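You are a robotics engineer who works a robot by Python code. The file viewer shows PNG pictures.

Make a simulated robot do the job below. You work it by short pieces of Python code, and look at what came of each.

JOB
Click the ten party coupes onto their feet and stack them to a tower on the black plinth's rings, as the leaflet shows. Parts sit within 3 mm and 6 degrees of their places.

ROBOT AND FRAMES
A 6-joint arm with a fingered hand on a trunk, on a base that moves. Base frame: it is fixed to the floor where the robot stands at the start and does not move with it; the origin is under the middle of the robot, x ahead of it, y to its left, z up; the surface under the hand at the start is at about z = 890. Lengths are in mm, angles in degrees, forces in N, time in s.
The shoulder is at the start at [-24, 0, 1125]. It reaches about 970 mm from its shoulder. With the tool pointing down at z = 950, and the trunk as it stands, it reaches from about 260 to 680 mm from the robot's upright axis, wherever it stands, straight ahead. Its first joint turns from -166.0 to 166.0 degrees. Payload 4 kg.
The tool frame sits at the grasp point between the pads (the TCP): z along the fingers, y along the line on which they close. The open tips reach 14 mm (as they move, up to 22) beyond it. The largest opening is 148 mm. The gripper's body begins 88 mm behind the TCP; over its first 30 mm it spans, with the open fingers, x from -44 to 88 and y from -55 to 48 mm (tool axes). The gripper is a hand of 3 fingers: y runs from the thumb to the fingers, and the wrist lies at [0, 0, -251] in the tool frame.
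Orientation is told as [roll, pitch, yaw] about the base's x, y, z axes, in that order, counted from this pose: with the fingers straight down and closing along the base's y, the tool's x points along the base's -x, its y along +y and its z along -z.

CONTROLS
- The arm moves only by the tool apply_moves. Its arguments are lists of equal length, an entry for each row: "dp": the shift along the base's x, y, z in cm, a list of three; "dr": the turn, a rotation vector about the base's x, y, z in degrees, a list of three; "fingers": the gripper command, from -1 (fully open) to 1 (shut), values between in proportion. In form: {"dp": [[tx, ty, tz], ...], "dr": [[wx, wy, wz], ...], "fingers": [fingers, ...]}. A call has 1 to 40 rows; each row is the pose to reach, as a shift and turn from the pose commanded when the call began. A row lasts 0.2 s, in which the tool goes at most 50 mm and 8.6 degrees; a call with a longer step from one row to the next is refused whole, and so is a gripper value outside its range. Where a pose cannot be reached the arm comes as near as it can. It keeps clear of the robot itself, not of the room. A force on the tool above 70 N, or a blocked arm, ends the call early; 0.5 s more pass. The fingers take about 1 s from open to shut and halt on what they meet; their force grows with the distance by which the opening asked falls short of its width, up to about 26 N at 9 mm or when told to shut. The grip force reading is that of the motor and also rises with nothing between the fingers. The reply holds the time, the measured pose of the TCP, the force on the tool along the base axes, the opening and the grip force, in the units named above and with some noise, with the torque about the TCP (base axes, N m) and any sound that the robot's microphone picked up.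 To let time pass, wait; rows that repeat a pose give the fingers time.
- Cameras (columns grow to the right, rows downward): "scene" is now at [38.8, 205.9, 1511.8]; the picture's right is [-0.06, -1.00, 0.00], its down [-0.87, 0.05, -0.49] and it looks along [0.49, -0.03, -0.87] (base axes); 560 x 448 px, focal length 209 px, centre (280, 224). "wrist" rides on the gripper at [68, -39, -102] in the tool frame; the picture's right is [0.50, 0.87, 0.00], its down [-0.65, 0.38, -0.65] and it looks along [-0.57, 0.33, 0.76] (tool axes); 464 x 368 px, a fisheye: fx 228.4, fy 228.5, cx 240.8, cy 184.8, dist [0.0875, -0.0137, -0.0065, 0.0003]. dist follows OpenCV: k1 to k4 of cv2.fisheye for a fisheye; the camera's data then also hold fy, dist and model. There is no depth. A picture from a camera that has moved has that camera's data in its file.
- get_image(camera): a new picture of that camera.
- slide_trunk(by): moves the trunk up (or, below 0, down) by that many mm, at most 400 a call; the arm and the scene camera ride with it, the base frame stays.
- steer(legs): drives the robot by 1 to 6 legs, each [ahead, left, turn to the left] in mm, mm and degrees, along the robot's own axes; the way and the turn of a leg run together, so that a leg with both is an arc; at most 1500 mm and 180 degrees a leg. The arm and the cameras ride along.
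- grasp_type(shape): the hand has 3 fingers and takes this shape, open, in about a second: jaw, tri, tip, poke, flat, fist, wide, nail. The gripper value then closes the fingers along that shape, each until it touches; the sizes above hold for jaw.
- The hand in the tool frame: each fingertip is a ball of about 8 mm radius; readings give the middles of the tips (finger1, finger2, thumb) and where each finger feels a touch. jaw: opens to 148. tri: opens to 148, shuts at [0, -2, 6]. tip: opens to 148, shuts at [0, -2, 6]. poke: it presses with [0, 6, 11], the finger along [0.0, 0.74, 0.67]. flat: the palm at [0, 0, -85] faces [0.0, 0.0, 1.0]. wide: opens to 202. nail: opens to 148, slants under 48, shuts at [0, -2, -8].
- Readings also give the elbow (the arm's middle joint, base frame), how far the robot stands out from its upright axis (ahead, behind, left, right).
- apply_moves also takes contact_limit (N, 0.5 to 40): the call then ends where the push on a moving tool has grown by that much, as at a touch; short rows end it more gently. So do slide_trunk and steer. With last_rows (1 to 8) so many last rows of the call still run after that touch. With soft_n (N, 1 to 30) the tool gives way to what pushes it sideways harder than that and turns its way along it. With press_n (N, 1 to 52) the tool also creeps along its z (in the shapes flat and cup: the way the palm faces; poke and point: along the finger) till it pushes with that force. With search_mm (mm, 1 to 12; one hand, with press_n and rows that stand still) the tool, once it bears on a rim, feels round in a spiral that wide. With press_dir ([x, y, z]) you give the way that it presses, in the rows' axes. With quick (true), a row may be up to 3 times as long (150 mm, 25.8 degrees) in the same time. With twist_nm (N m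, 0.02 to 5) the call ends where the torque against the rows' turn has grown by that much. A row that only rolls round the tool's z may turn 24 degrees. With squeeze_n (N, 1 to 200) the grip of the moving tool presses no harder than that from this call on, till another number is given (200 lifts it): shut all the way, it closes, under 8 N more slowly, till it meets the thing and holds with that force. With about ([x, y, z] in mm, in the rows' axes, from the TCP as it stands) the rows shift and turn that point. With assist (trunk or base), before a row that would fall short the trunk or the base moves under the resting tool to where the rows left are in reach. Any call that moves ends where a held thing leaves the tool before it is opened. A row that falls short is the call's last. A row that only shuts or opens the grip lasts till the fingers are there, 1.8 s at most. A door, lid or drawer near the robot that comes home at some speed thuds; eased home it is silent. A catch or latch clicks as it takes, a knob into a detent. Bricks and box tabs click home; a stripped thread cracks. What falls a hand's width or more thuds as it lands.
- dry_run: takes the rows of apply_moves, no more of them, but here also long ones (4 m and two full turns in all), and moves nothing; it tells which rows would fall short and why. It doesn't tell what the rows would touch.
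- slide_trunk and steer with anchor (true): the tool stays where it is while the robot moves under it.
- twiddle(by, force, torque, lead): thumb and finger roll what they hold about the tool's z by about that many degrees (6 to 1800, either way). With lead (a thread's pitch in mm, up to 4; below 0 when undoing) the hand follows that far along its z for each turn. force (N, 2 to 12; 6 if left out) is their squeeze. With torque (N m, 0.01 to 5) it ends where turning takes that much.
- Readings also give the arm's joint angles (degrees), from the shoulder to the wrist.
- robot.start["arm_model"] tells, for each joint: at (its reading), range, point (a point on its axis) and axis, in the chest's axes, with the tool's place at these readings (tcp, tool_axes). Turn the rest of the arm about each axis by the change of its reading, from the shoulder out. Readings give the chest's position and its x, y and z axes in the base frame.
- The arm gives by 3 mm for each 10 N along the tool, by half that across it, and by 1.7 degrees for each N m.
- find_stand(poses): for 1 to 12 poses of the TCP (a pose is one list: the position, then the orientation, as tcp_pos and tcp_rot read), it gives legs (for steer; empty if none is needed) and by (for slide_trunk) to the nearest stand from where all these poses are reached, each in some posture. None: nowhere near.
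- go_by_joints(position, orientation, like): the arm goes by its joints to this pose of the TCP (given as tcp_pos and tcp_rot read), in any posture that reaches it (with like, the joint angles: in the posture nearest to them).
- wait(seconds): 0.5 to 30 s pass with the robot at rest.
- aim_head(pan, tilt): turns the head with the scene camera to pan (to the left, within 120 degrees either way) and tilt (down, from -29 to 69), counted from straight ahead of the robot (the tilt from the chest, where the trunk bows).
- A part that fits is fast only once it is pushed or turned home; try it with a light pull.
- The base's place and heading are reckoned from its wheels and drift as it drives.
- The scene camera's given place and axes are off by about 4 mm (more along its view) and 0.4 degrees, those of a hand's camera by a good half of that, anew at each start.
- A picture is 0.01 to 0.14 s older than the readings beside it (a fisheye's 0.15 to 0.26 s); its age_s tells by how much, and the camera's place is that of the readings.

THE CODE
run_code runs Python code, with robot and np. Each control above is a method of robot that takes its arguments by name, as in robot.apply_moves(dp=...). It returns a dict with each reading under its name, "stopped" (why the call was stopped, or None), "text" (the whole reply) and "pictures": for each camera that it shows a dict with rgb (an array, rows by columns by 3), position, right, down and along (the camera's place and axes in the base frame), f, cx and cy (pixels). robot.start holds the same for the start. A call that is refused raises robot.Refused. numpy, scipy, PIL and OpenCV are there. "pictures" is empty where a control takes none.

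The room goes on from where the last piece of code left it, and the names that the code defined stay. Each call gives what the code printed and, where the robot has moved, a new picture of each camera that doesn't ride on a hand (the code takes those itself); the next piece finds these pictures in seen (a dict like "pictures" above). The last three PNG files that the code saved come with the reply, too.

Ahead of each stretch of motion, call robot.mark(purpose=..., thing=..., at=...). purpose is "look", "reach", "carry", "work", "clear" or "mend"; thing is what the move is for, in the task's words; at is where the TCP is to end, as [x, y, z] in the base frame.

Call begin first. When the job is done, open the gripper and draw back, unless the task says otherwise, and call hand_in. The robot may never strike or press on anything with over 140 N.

Request:
begin()

```text
The code runs in /workdir/runs/start0.
time_s: 0.0
tcp_pos: [455.4, -73.3, 1200.3]
tcp_rot: [0.1, 0.0, 0.0]
contact_force: [0.0, -0.6, 0.0]
wrist_torque: [-0.04, -0.01, 0.0]
grip_width: 148.0
gripper_force: 0.0
shape: jaw
fingertips: [[71.3, 41.1, 6.0], [-70.9, 40.7, 5.4], [0.3, -81.8, 5.5]]
joint angles: [9.6, 8.3, 0.0, 84.7, 1.3, 79.5, -99.8]
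elbow: [111.8, -15.3, 1474.7]
trunk travel left (down, up): [-275.0, 42.0]
robot x, y, heading: [1.0, 1.4, -0.2]
stands out: [538.0, 278.0, 338.0, 260.0]
chest position: [-54.6, -0.0, 1129.5]
chest axes: [[0.9912, 0.0, -0.1322], [0.0, 1.0, 0.0], [0.1322, 0.0, 0.9912]]
head pan, tilt: [-3.6, 60.6]
at 0 s; pictures: scene
```

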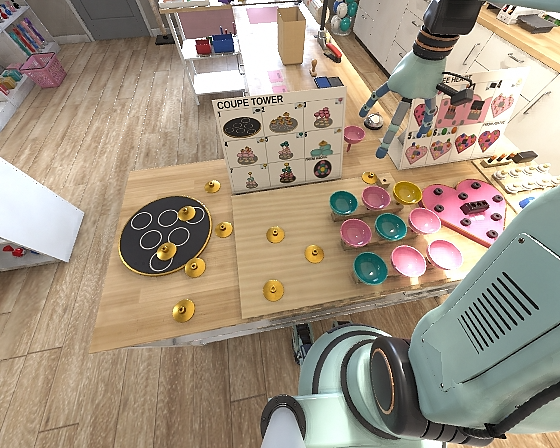

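```python
import numpy as np, cv2
from PIL import Image
print(robot.start.keys())
print(robot.start['arm_model'])
def save(p,name,box=None,s=1):
    im=Image.fromarray(p['rgb'] if isinstance(p,dict) else p)
    if box: im=im.crop(box)
    im=im.resize((int(im.width*s),int(im.height*s)),Image.LANCZOS)
    im.save(name)
r=robot.get_image(camera='scene'); print(r.keys()); p=r['pictures']['scene']; print({k:v for k,v in p.items() if k!='rgb'})
S0=p
save(p,'a.png',(200,75,370,205),7)
save(p,'b.png',(100,150,500,340),4)
r=robot.get_image(camera='wrist'); w=r['pictures']['wrist'];print({k:v for k,v in w.items() if k!='rgb'})
W0=w
save(w,'c.png',None,3)
```

```text
dict_keys(['stopped', 'text', 'time_s', 'tcp_pos', 'tcp_rot', 'contact_force', 'wrist_torque', 'grip_width', 'gripper_force', 'shape', 'fingertips', 'joint angles', 'elbow', 'trunk travel left (down, up)', 'robot x, y, heading', 'stands out', 'chest position', 'chest axes', 'head pan, tilt', 'pictures', 'arm_model'])
{'at': [9.65, 8.27, 0.0, 84.68, 1.3, 79.52, -99.8], 'range': [[-164.0, 164.0], [-84.0, 118.0], [0.0, 0.0], [2.0, 147.0], [-164.0, 164.0], [-115.0, 115.0], [-172.0, 172.0]], 'point': [[30.0, 0.0, -167.5], [30.0, 0.0, 0.0], [45.9, -2.7, 111.2], [120.2, -15.3, 365.0], [231.0, -34.2, 397.3], [462.4, -73.5, 385.2], [471.7, -73.5, 315.8]], 'axis': [[0.0, 0.0, -1.0], [0.1676, 0.9859, 0.0], [0.0, 0.0, 0.0], [0.1676, 0.9859, 0.0], [0.9845, -0.1674, -0.0515], [0.1687, 0.9854, 0.0226], [0.1329, 0.0, -0.9911]], 'slides': [False, False, False, False, False, False, False], 'tcp': [495.7, -73.5, 136.7], 'tool_axes': [[-0.9911, -0.0001, -0.1329], [-0.0001, 1.0, 0.0], [0.1329, 0.0, -0.9911]]}
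dict_keys(['stopped', 'text', 'taken', 'pictures'])
{'position': array([  38.8,  205.9, 1511.8]), 'right': array([-0.0621, -0.9981,  0.    ]), 'down': array([-0.8693,  0.0541, -0.4914]), 'along': array([ 0.4904, -0.0305, -0.8709]), 'f': 209.4, 'cx': 280.0, 'cy': 224.0, 'age_s': 0.043}
{'position': array([ 386. , -112.3, 1301.8]), 'right': array([-0.5001,  0.866 , -0.002 ]), 'down': array([0.655 , 0.3797, 0.6534]), 'along': array([ 0.5665,  0.3254, -0.7571]), 'f': 228.4, 'cx': 240.8, 'cy': 184.8, 'fy': 228.5, 'dist': array([ 0.0875, -0.0137, -0.0065,  0.0003]), 'model': 'fisheye', 'age_s': 0.2}
at 0 s; pictures: a.png, b.png, c.png
```

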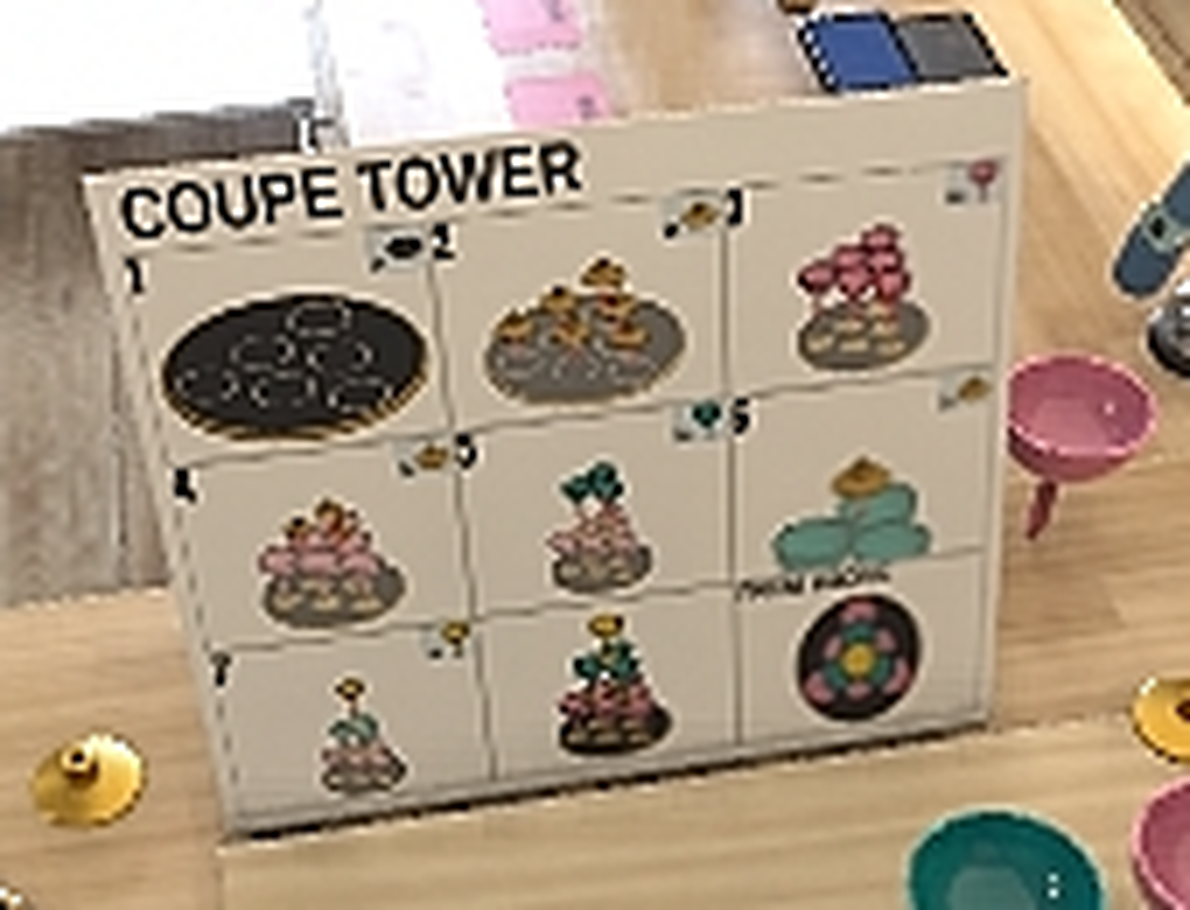

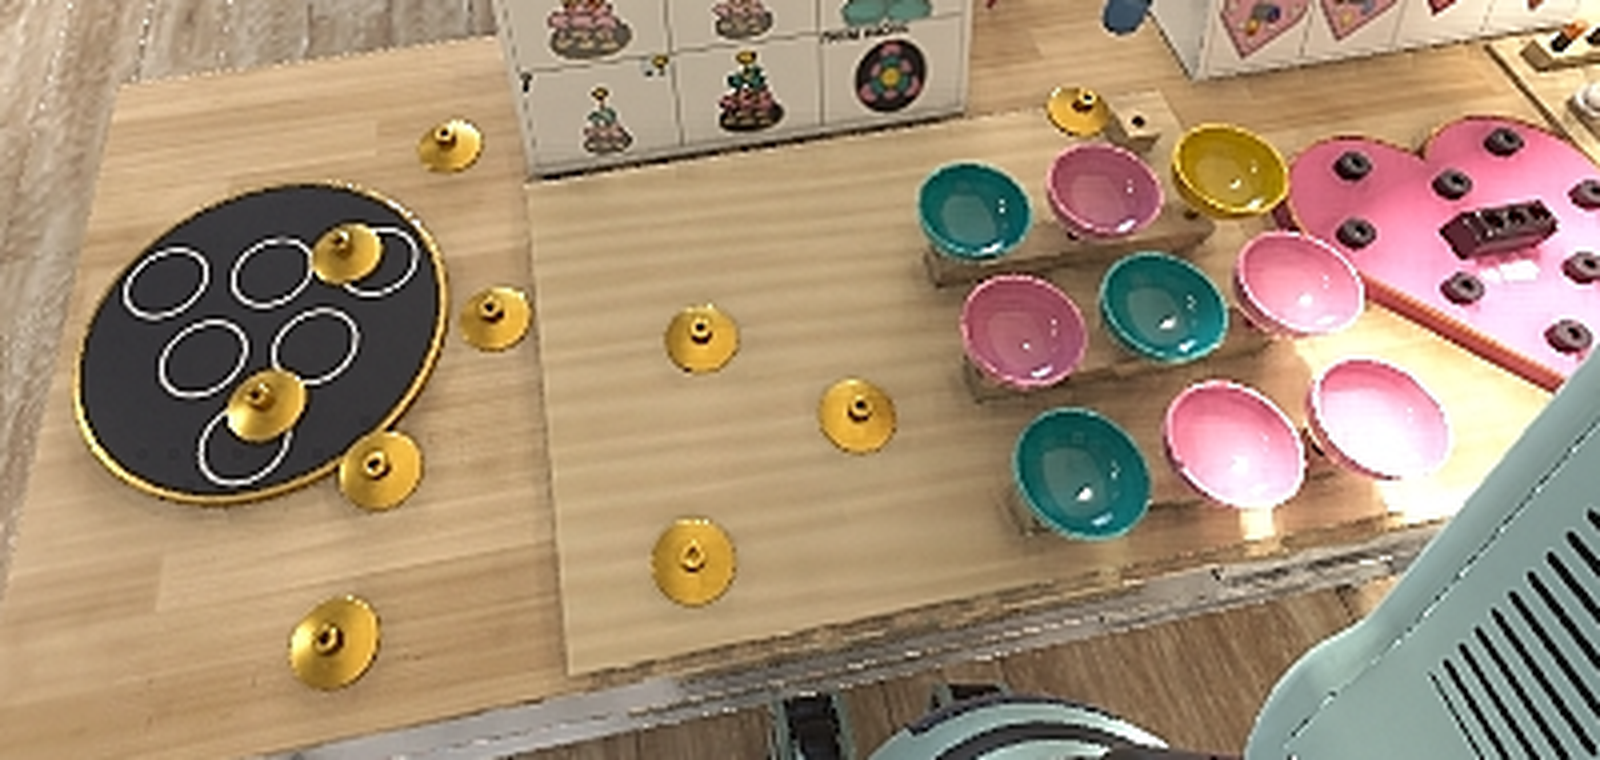

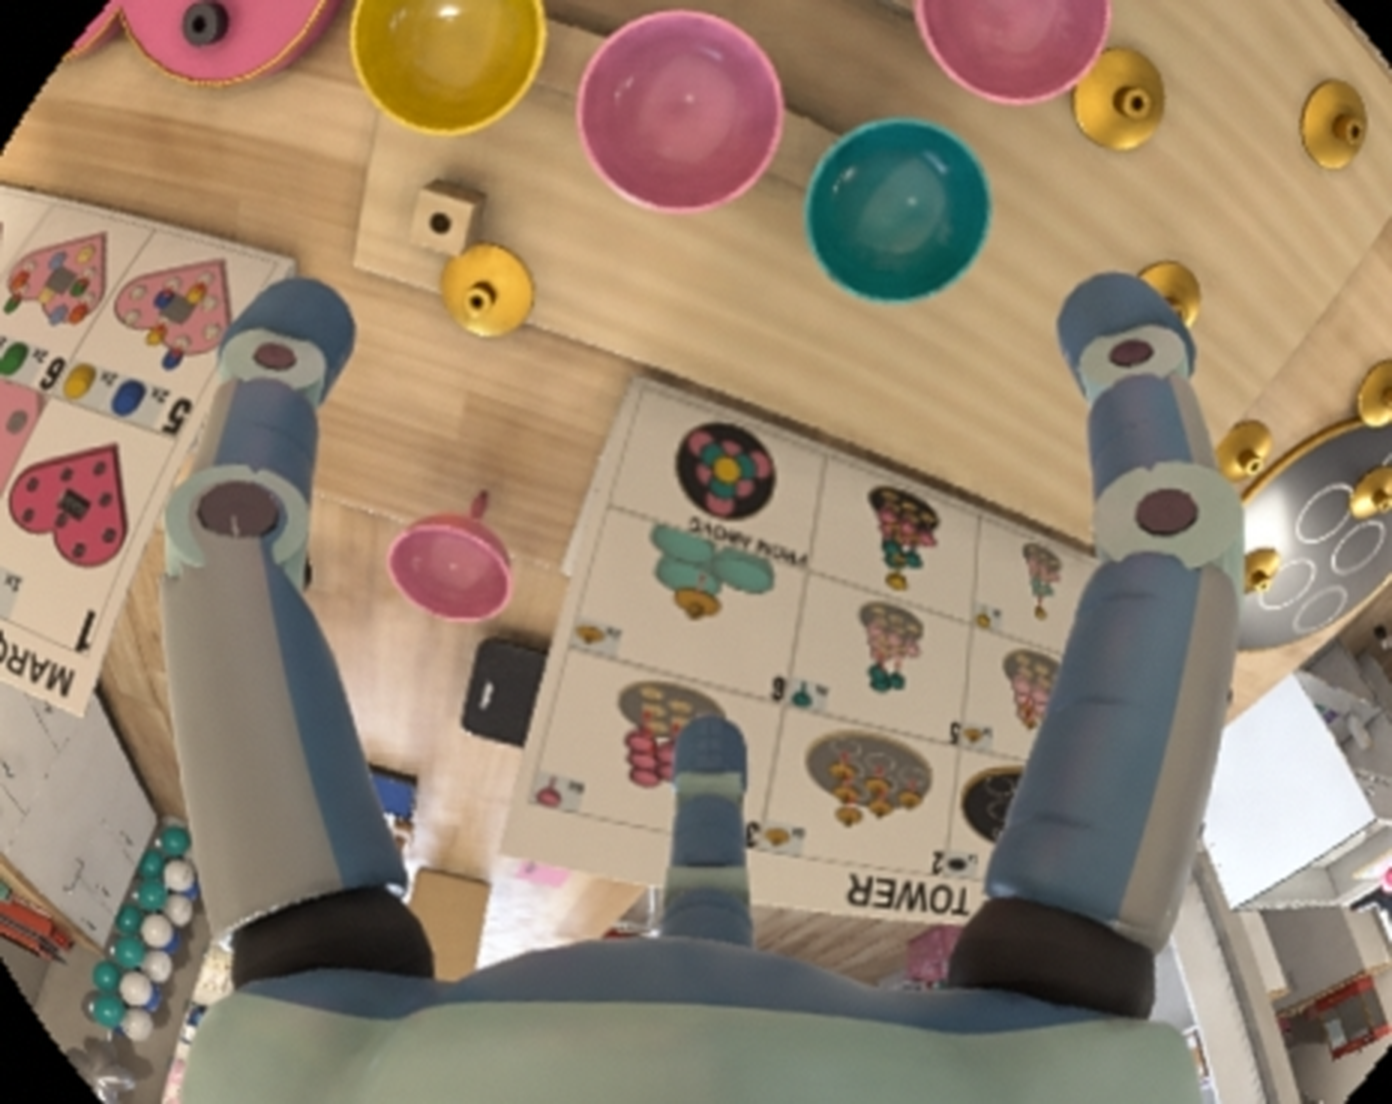

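```python
def ray(p,uv):
    uv=np.atleast_2d(np.array(uv,float))
    if p.get('model')=='fisheye':
        K=np.array([[p['f'],0,p['cx']],[0,p['fy'],p['cy']],[0,0,1]])
        x=(uv[:,0]-p['cx'])/p['f']; y=(uv[:,1]-p['cy'])/p['fy']
        td=np.hypot(x,y)+1e-12; t=td.copy(); k=p['dist']
        for _ in range(12):
            f=t*(1+k[0]*t**2+k[1]*t**4+k[2]*t**6+k[3]*t**8)-td
            df=1+3*k[0]*t**2+5*k[1]*t**4+7*k[2]*t**6+9*k[3]*t**8
            t=t-f/df
        c=np.stack([np.sin(t)*x/td,np.sin(t)*y/td,np.cos(t)],1)
    else:
        c=np.stack([(uv[:,0]-p['cx'])/p['f'],(uv[:,1]-p['cy'])/p['f'],np.ones(len(uv))],1)
    R=np.stack([p['right'],p['down'],p['along']])
    d=c@R
    return d/np.linalg.norm(d,axis=1,keepdims=True)
def proj(p,X):
    X=np.atleast_2d(np.array(X,float))
    R=np.stack([p['right'],p['down'],p['along']])
    c=(X-p['position'])@R.T
    if p.get('model')=='fisheye':
        r=np.hypot(c[:,0],c[:,1])+1e-12; t=np.arctan2(r,c[:,2]);k=p['dist']
        td=t*(1+k[0]*t**2+k[1]*t**4+k[2]*t**6+k[3]*t**8)
        return np.stack([p['cx']+p['f']*td*c[:,0]/r,p['cy']+p['fy']*td*c[:,1]/r],1)
    return np.stack([p['cx']+p['f']*c[:,0]/c[:,2],p['cy']+p['f']*c[:,1]/c[:,2]],1)
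def onz(p,uv,z):
    d=ray(p,uv); t=(z-p['position'][2])/d[:,2]
    return p['position']+d*t[:,None]
def tri(obs):
    A=np.zeros((3,3));b=np.zeros(3)
    for p,uv in obs:
        d=ray(p,uv)[0];M=np.eye(3)-np.outer(d,d);A+=M;b+=M@p['position']
    X=np.linalg.solve(A,b)
    return X,[np.round(proj(p,X)[0]-uv,1) for p,uv in obs]
def avg(cam,n=6):
    ps=[robot.get_image(camera=cam)['pictures'][cam] for _ in range(n)]
    p=dict(ps[-1]); p['rgb']=np.mean([q['rgb'].astype(float) for q in ps],0).round().astype(np.uint8)
    for k in ['position','right','down','along']: p[k]=np.mean([q[k] for q in ps],0)
    return p
np.set_printoptions(suppress=True,precision=2,linewidth=160)
S0=avg('scene');W0=avg('wrist')
A=lambda x,y:(200+x/7-.5,75+y/7-.5)
B=lambda x,y:(100+x/4-.5,150+y/4-.5)
C=lambda x,y:(x/3-.5,y/3-.5)
for n,a,c in [('pinkrim',A(1080,408),C(451,572)),('pinktip',A(1037,533),C(484,492)),('teal',B(974,210),C(898,209)),('pink',B(1104,190),C(681,111)),('foottop',B(1088,97),C(479,300)),('block',B(1137,121),C(440,223)),('foottop2',B(861,405),C(1136,102)),('foottop3',B(701,326),C(1185,300)),('f4',B(692,553),C(1354,130)),('leafcorner',A(990,727),C(637,380)),('leaftop',A(1027,80),C(503,855))]:
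    print(n,tri([(S0,a),(W0,c)]))
save(S0,'a.png',(320,100,420,200),10)
save(W0,'b.png',(100,50,220,230),7)
save(Image.fromarray(W0['rgb']).rotate(180).__array__(),'c.png',(80,50,310,260),6)
```

```text
pinkrim (array([ 727.97, -123.31,  979.31]), [array([-0.1, -0.4]), array([ 0.1, -0.8])])
pinktip (array([ 729.11, -124.92,  890.1 ]), [array([-0. , -0.2]), array([ 0. , -0.3])])
teal (array([404.39, -11.23, 981.5 ]), [array([-0.3, -0.3]), array([-0.1, -0.9])])
pink (array([ 417.22, -116.6 ,  981.34]), [array([-0.5, -0.3]), array([-0.4, -1.3])])
foottop (array([ 573.04, -173.5 ,  914.93]), [array([-0.3, -0.3]), array([-0.2, -0.9])])
block (array([ 539.37, -210.5 ,  915.71]), [array([-0.2, -0.1]), array([-0.2, -0.4])])
foottop2 (array([276.36,  85.27, 912.99]), [array([-0.3, -0.2]), array([-0.1, -0.7])])
foottop3 (array([344.66, 201.19, 918.45]), [array([0.8, 1. ]), array([0.1, 2. ])])
f4 (array([173.08, 219.19, 913.54]), [array([-0.2, -0.2]), array([-0. , -0.4])])
leafcorner (array([586.08, -64.45, 887.27]), [array([-0.7, -1.2]), array([-0.2, -2.8])])
leaftop (array([ 727.19,  -45.86, 1153.64]), [array([ 0.2, -0.9]), array([ 0.6, -1.3])])
Traceback (most recent call last):
  File "code2", line 50, in <module>
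    save(Image.fromarray(W0['rgb']).rotate(180).__array__(),'c.png',(80,50,310,260),6)
         ^^^^^^^^^^^^^^^^^^^^^^^^^^^^^^^^^^^^^^^^^^^^^^^^
AttributeError: 'Image' object has no attribute '__array__'
at 0 s; pictures: a.png, b.png
```

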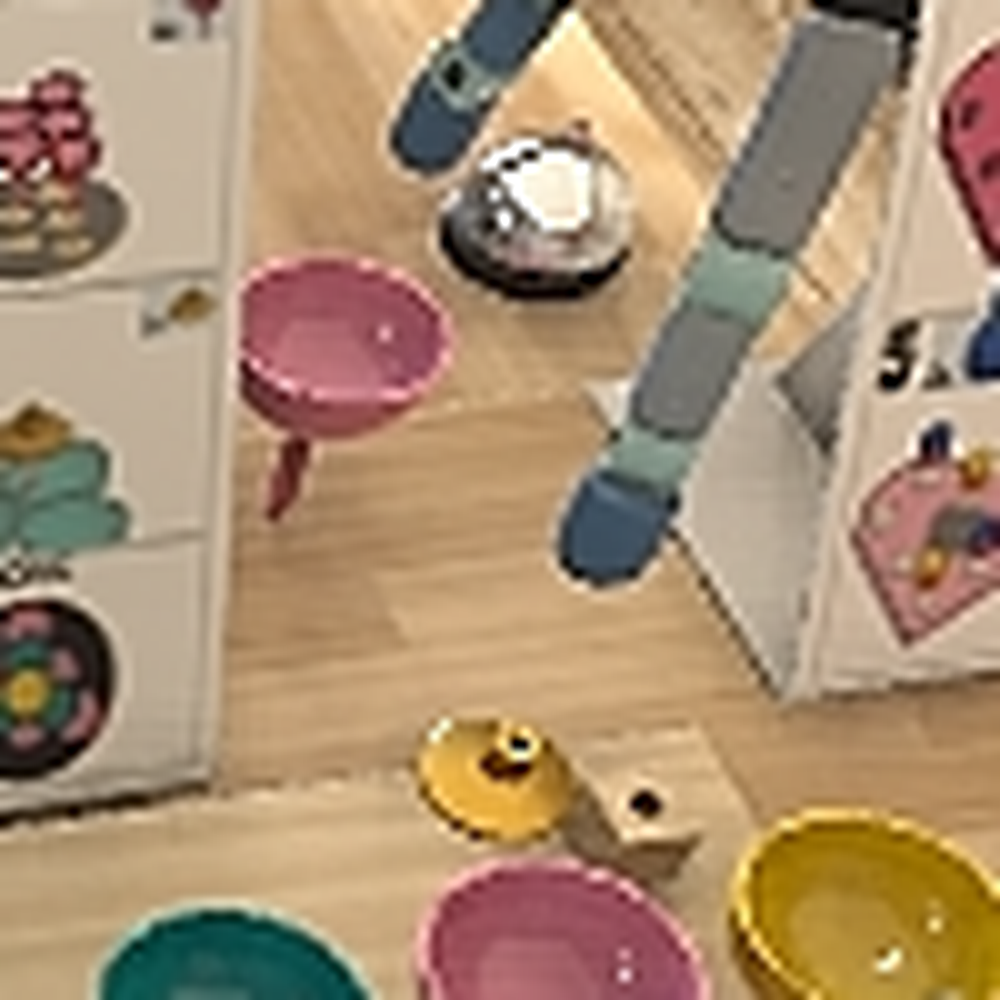

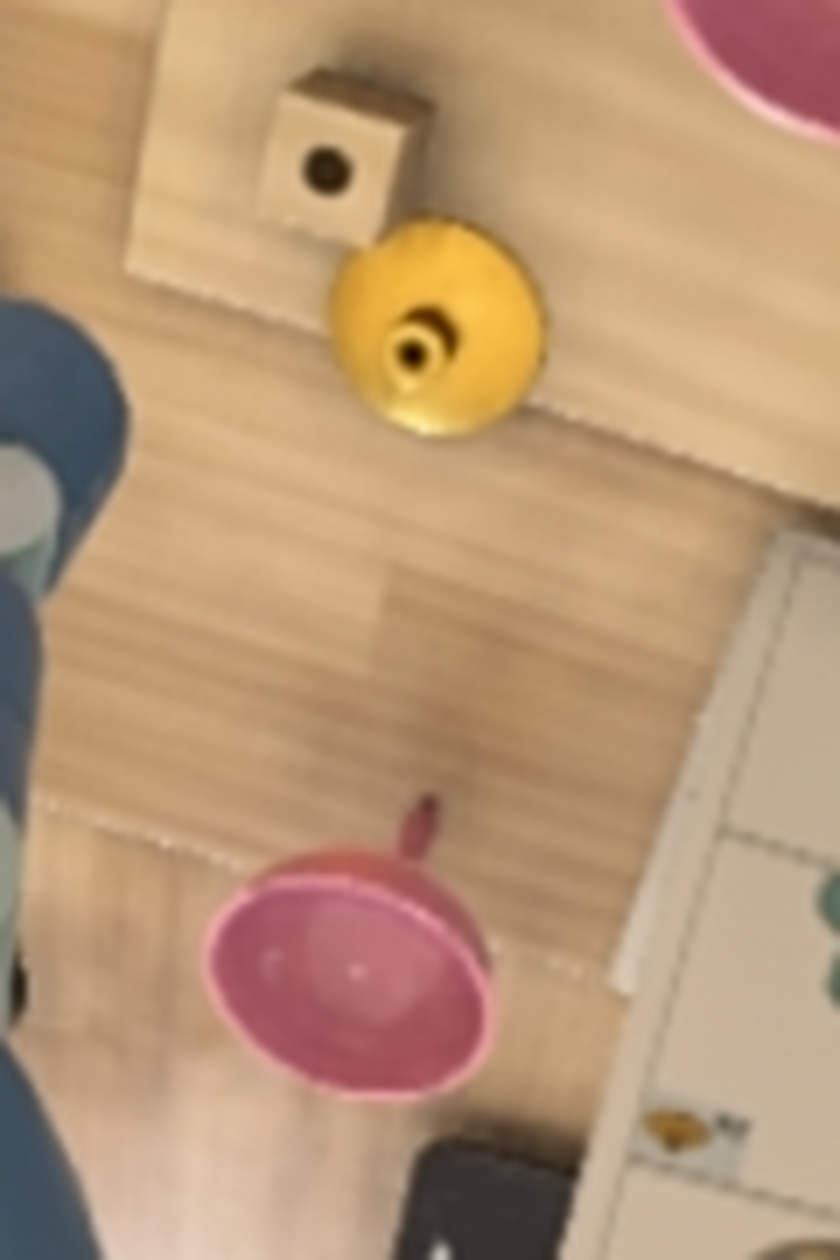

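```python
def rectify(p,O,ex,ey,W,H,s):
    u,v=np.meshgrid(np.arange(int(W*s))/s,np.arange(int(H*s))/s)
    X=O+u.reshape(-1,1)*ex+v.reshape(-1,1)*ey
    uv=proj(p,X).astype(np.float32)
    return cv2.remap(p['rgb'],uv[:,0].reshape(u.shape),uv[:,1].reshape(u.shape),cv2.INTER_LANCZOS4)
BL=onz(S0,A(228,835),889)[0]; BR=onz(S0,A(990,727),889)[0]; TR=np.array([727.19,-45.86,1153.64]); TL=TR+BL-BR
print(BL,BR,TL)
ex=(BR-BL);Wd=np.linalg.norm(ex);ex/=Wd; ey=(BR-TR);Hd=np.linalg.norm(ey);ey/=Hd
S0=avg('scene',16);W0=avg('wrist',16)
Image.fromarray(rectify(S0,TL-10*ex-10*ey,ex,ey,Wd+20,Hd+20,3.5)).save('a.png')
Image.fromarray(rectify(W0,TL-10*ex-10*ey,ex,ey,Wd+20,Hd+20,3.5)).save('b.png')
# top view
Image.fromarray(rectify(S0,np.array([800,750,890.]),np.array([0,-1.,0]),np.array([-1.,0,0]),1150,760,1.4)).save('c.png')
```

```text
[529.29 353.93 889.  ] [578.45 -65.39 889.  ] [ 678.04  373.46 1153.64]
at 0 s; pictures: a.png, b.png, c.png
```

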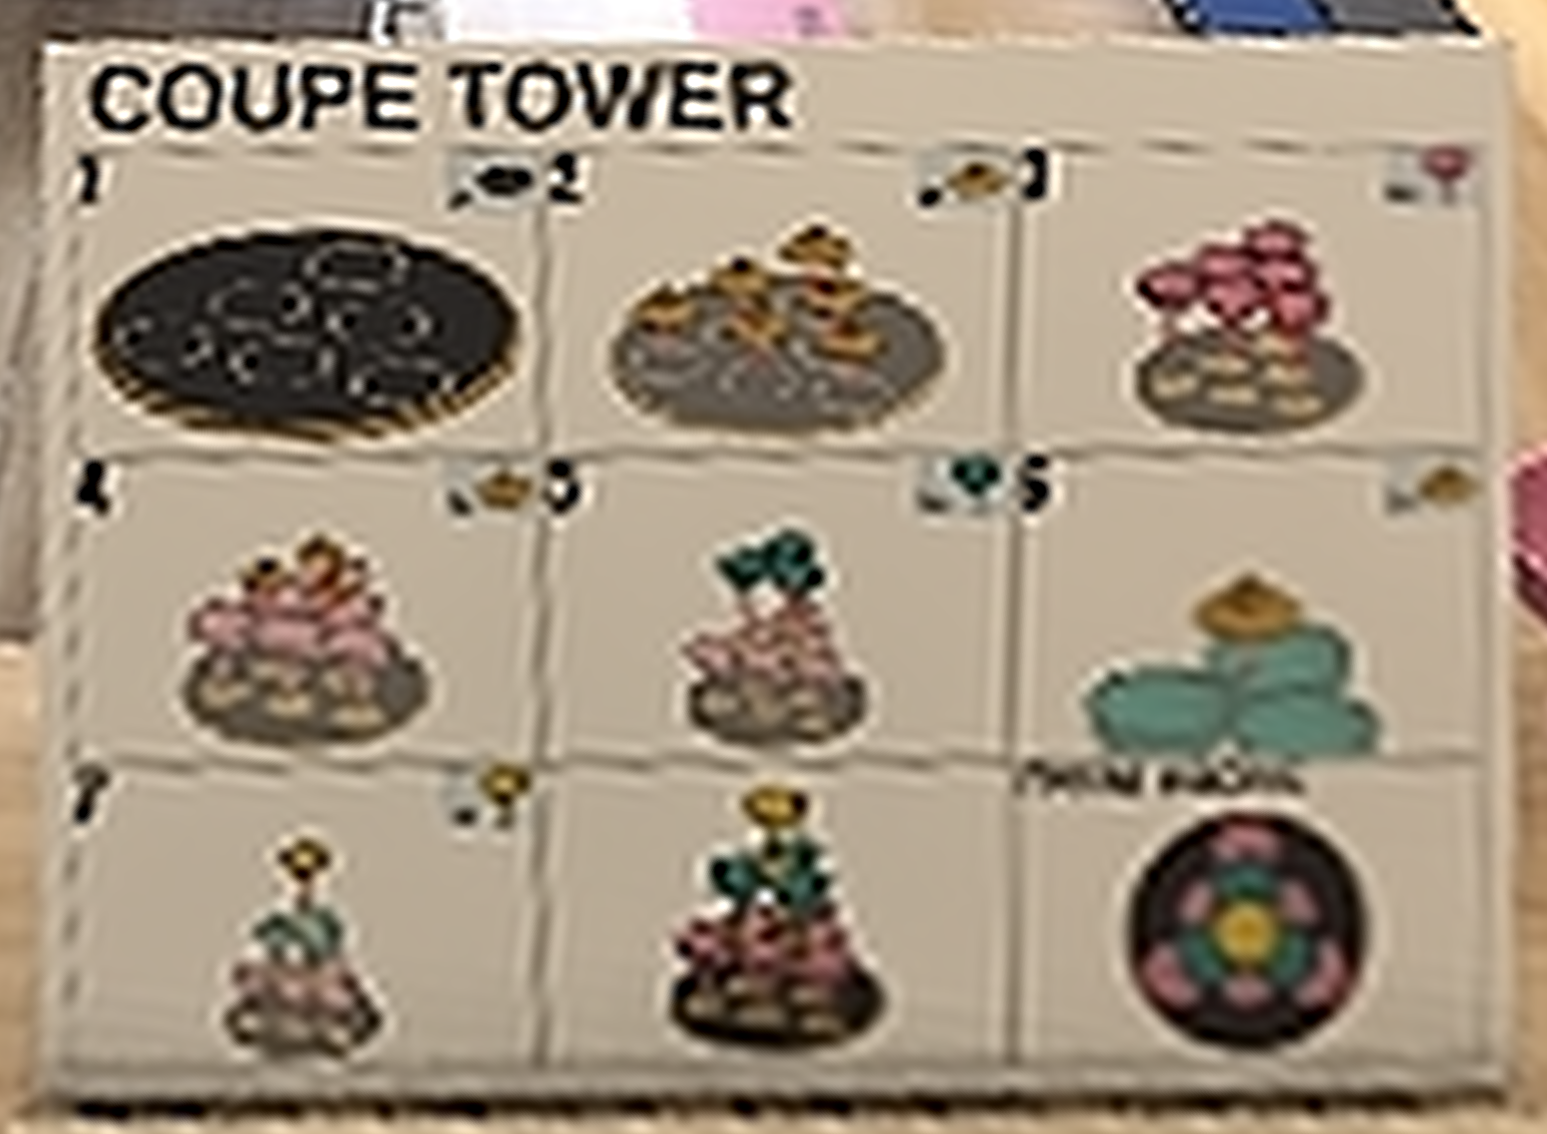

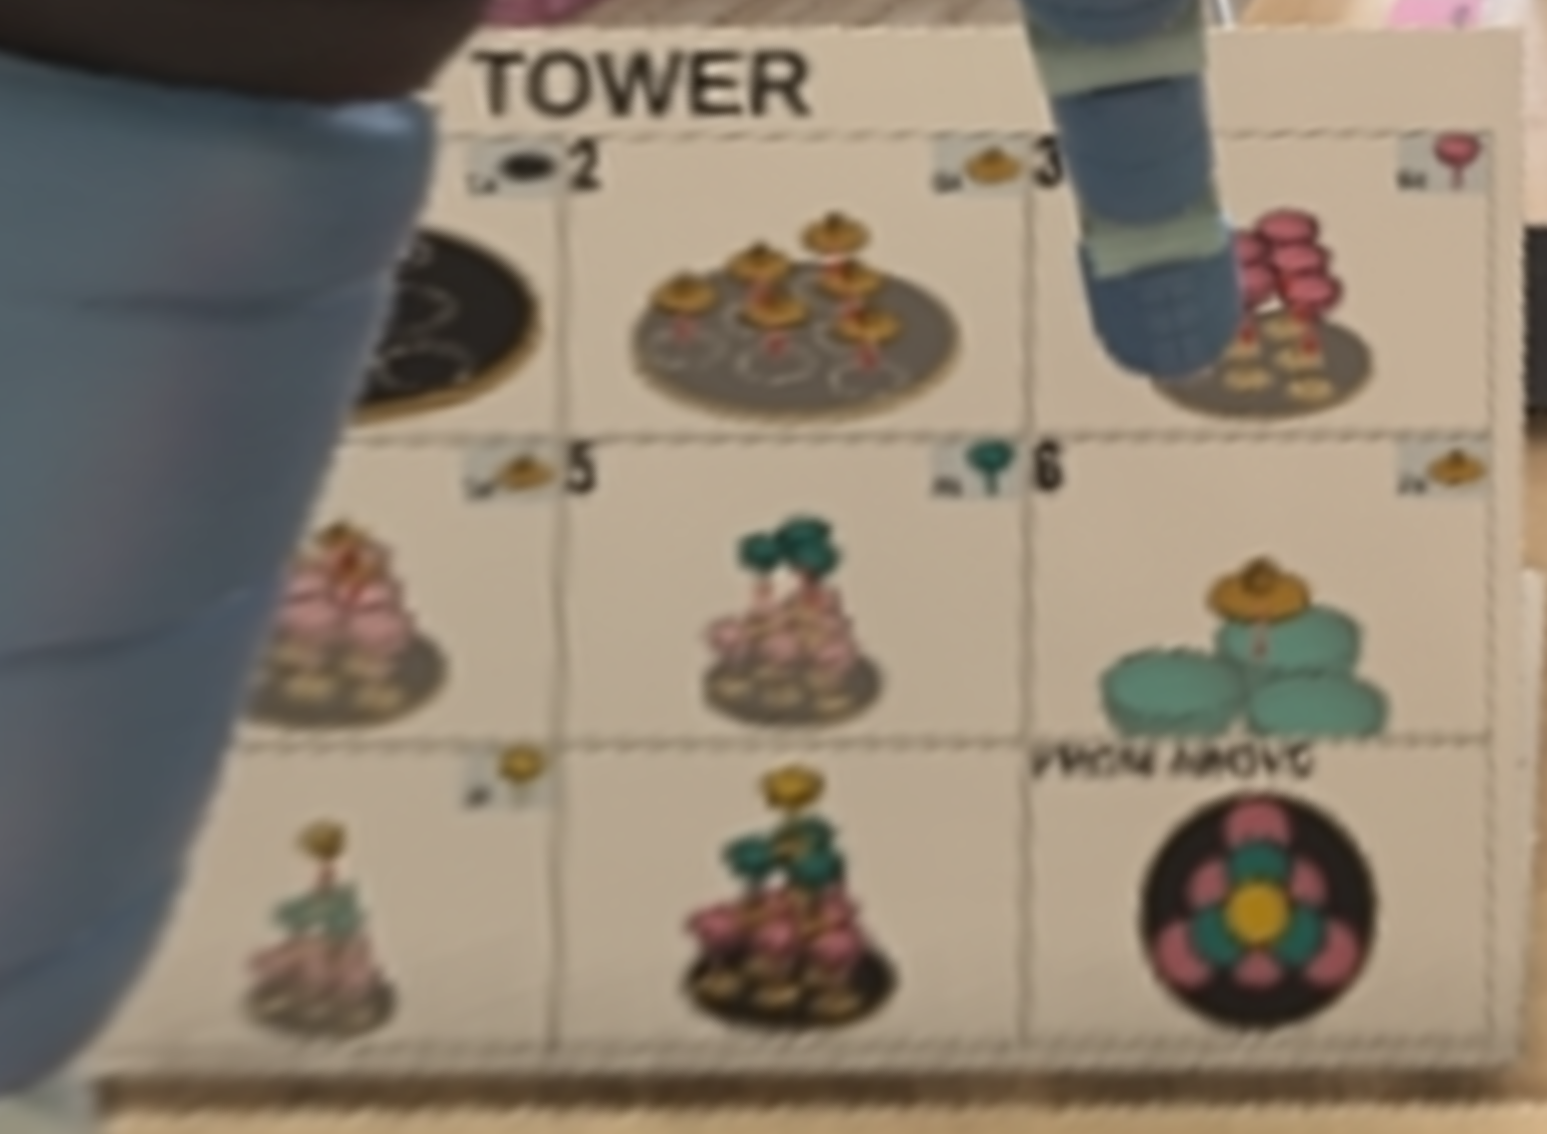

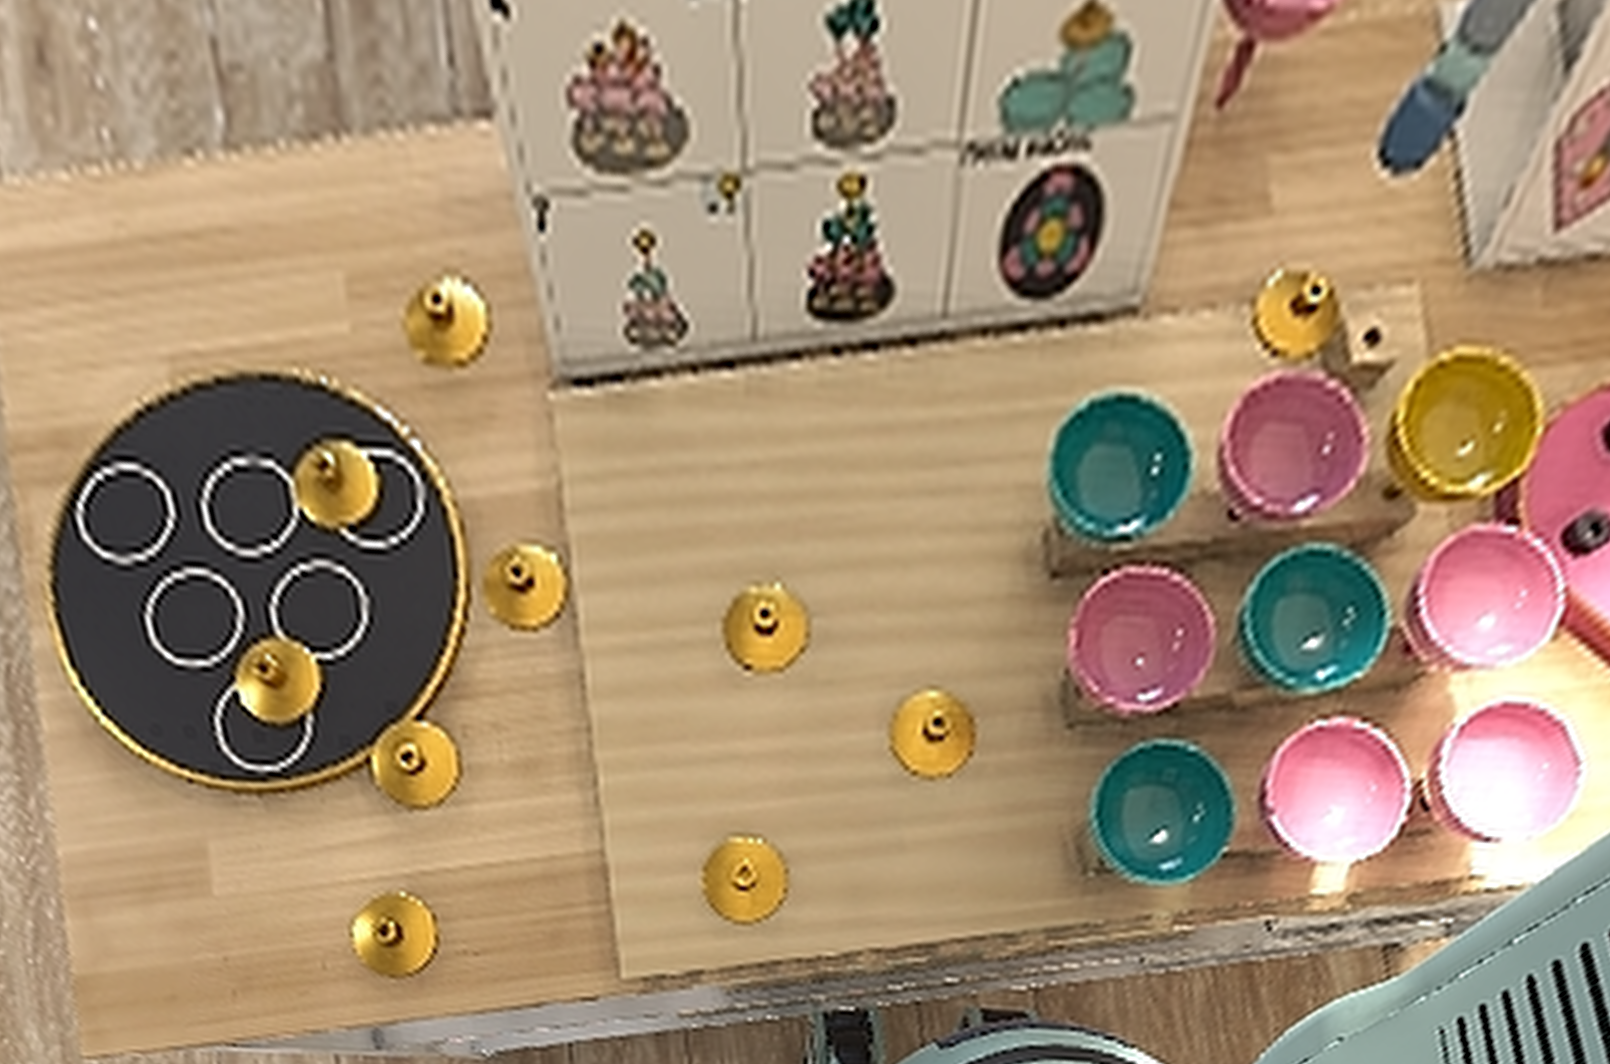

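```python
save(S0,'a.png',(60,270,480,448),3.6)
save(S0,'b.png',(110,170,250,330),8)
save(W0,'c.png',(340,0,464,230),6)
T=lambda u,v,z: onz(S0,proj(S0,[800-v/1.4,750-u/1.4,890]),z)[0]
rings0=[T(*q,900) for q in [(125,513),(250,506),(376,498),(194,617),(319,610),(263,722)]]
print(np.array(rings0))
bow=[T(*q,981) for q in [(1121,466),(1294,445),(1467,423),(1141,639),(1315,617),(1488,595),(1162,811),(1337,790),(1509,770)]]
print(np.array(bow))
P=lambda x,y,z,yaw=0:[x,y,z,0,0,yaw]
tests={'all':[P(430,655,1010),P(440,477,1010),P(280,555,1010),P(385,560,1230),P(430,-222,1010),P(220,-247,990),P(195,-37,990),P(570,431,915)],
 'all+far':[P(430,655,1010),P(385,560,1230),P(430,-222,1010),P(220,-247,990),P(195,-37,990),P(729,-124,985)],
 'lone':[P(729,-124,985),P(729,-124,1050)]}
for k,v in tests.items():
    try: print(k,robot.find_stand(poses=v)['text'])
    except Exception as e: print(k,e)
```

```text
[[427.22 653.48 900.  ]
 [432.14 565.62 900.  ]
 [437.77 477.05 900.  ]
 [354.12 604.98 900.  ]
 [359.04 517.12 900.  ]
 [280.31 556.48 900.  ]]
[[ 404.47  -13.19  981.  ]
 [ 417.28 -118.7   981.  ]
 [ 430.7  -224.21  981.  ]
 [ 298.96  -25.38  981.  ]
 [ 312.38 -131.5   981.  ]
 [ 325.8  -237.01  981.  ]
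 [ 194.07  -38.19  981.  ]
 [ 206.87 -144.91  981.  ]
 [ 219.07 -249.81  981.  ]]
all legs: [[0.0, 225.0, 0.0]]
by: 0.0
all+far legs: None
by: None
lone legs: [[1050.0, -675.0, 0.0], [0.0, 0.0, -90.0]]
by: 0.0
at 0 s; pictures: scene, a.png, b.png, c.png
```

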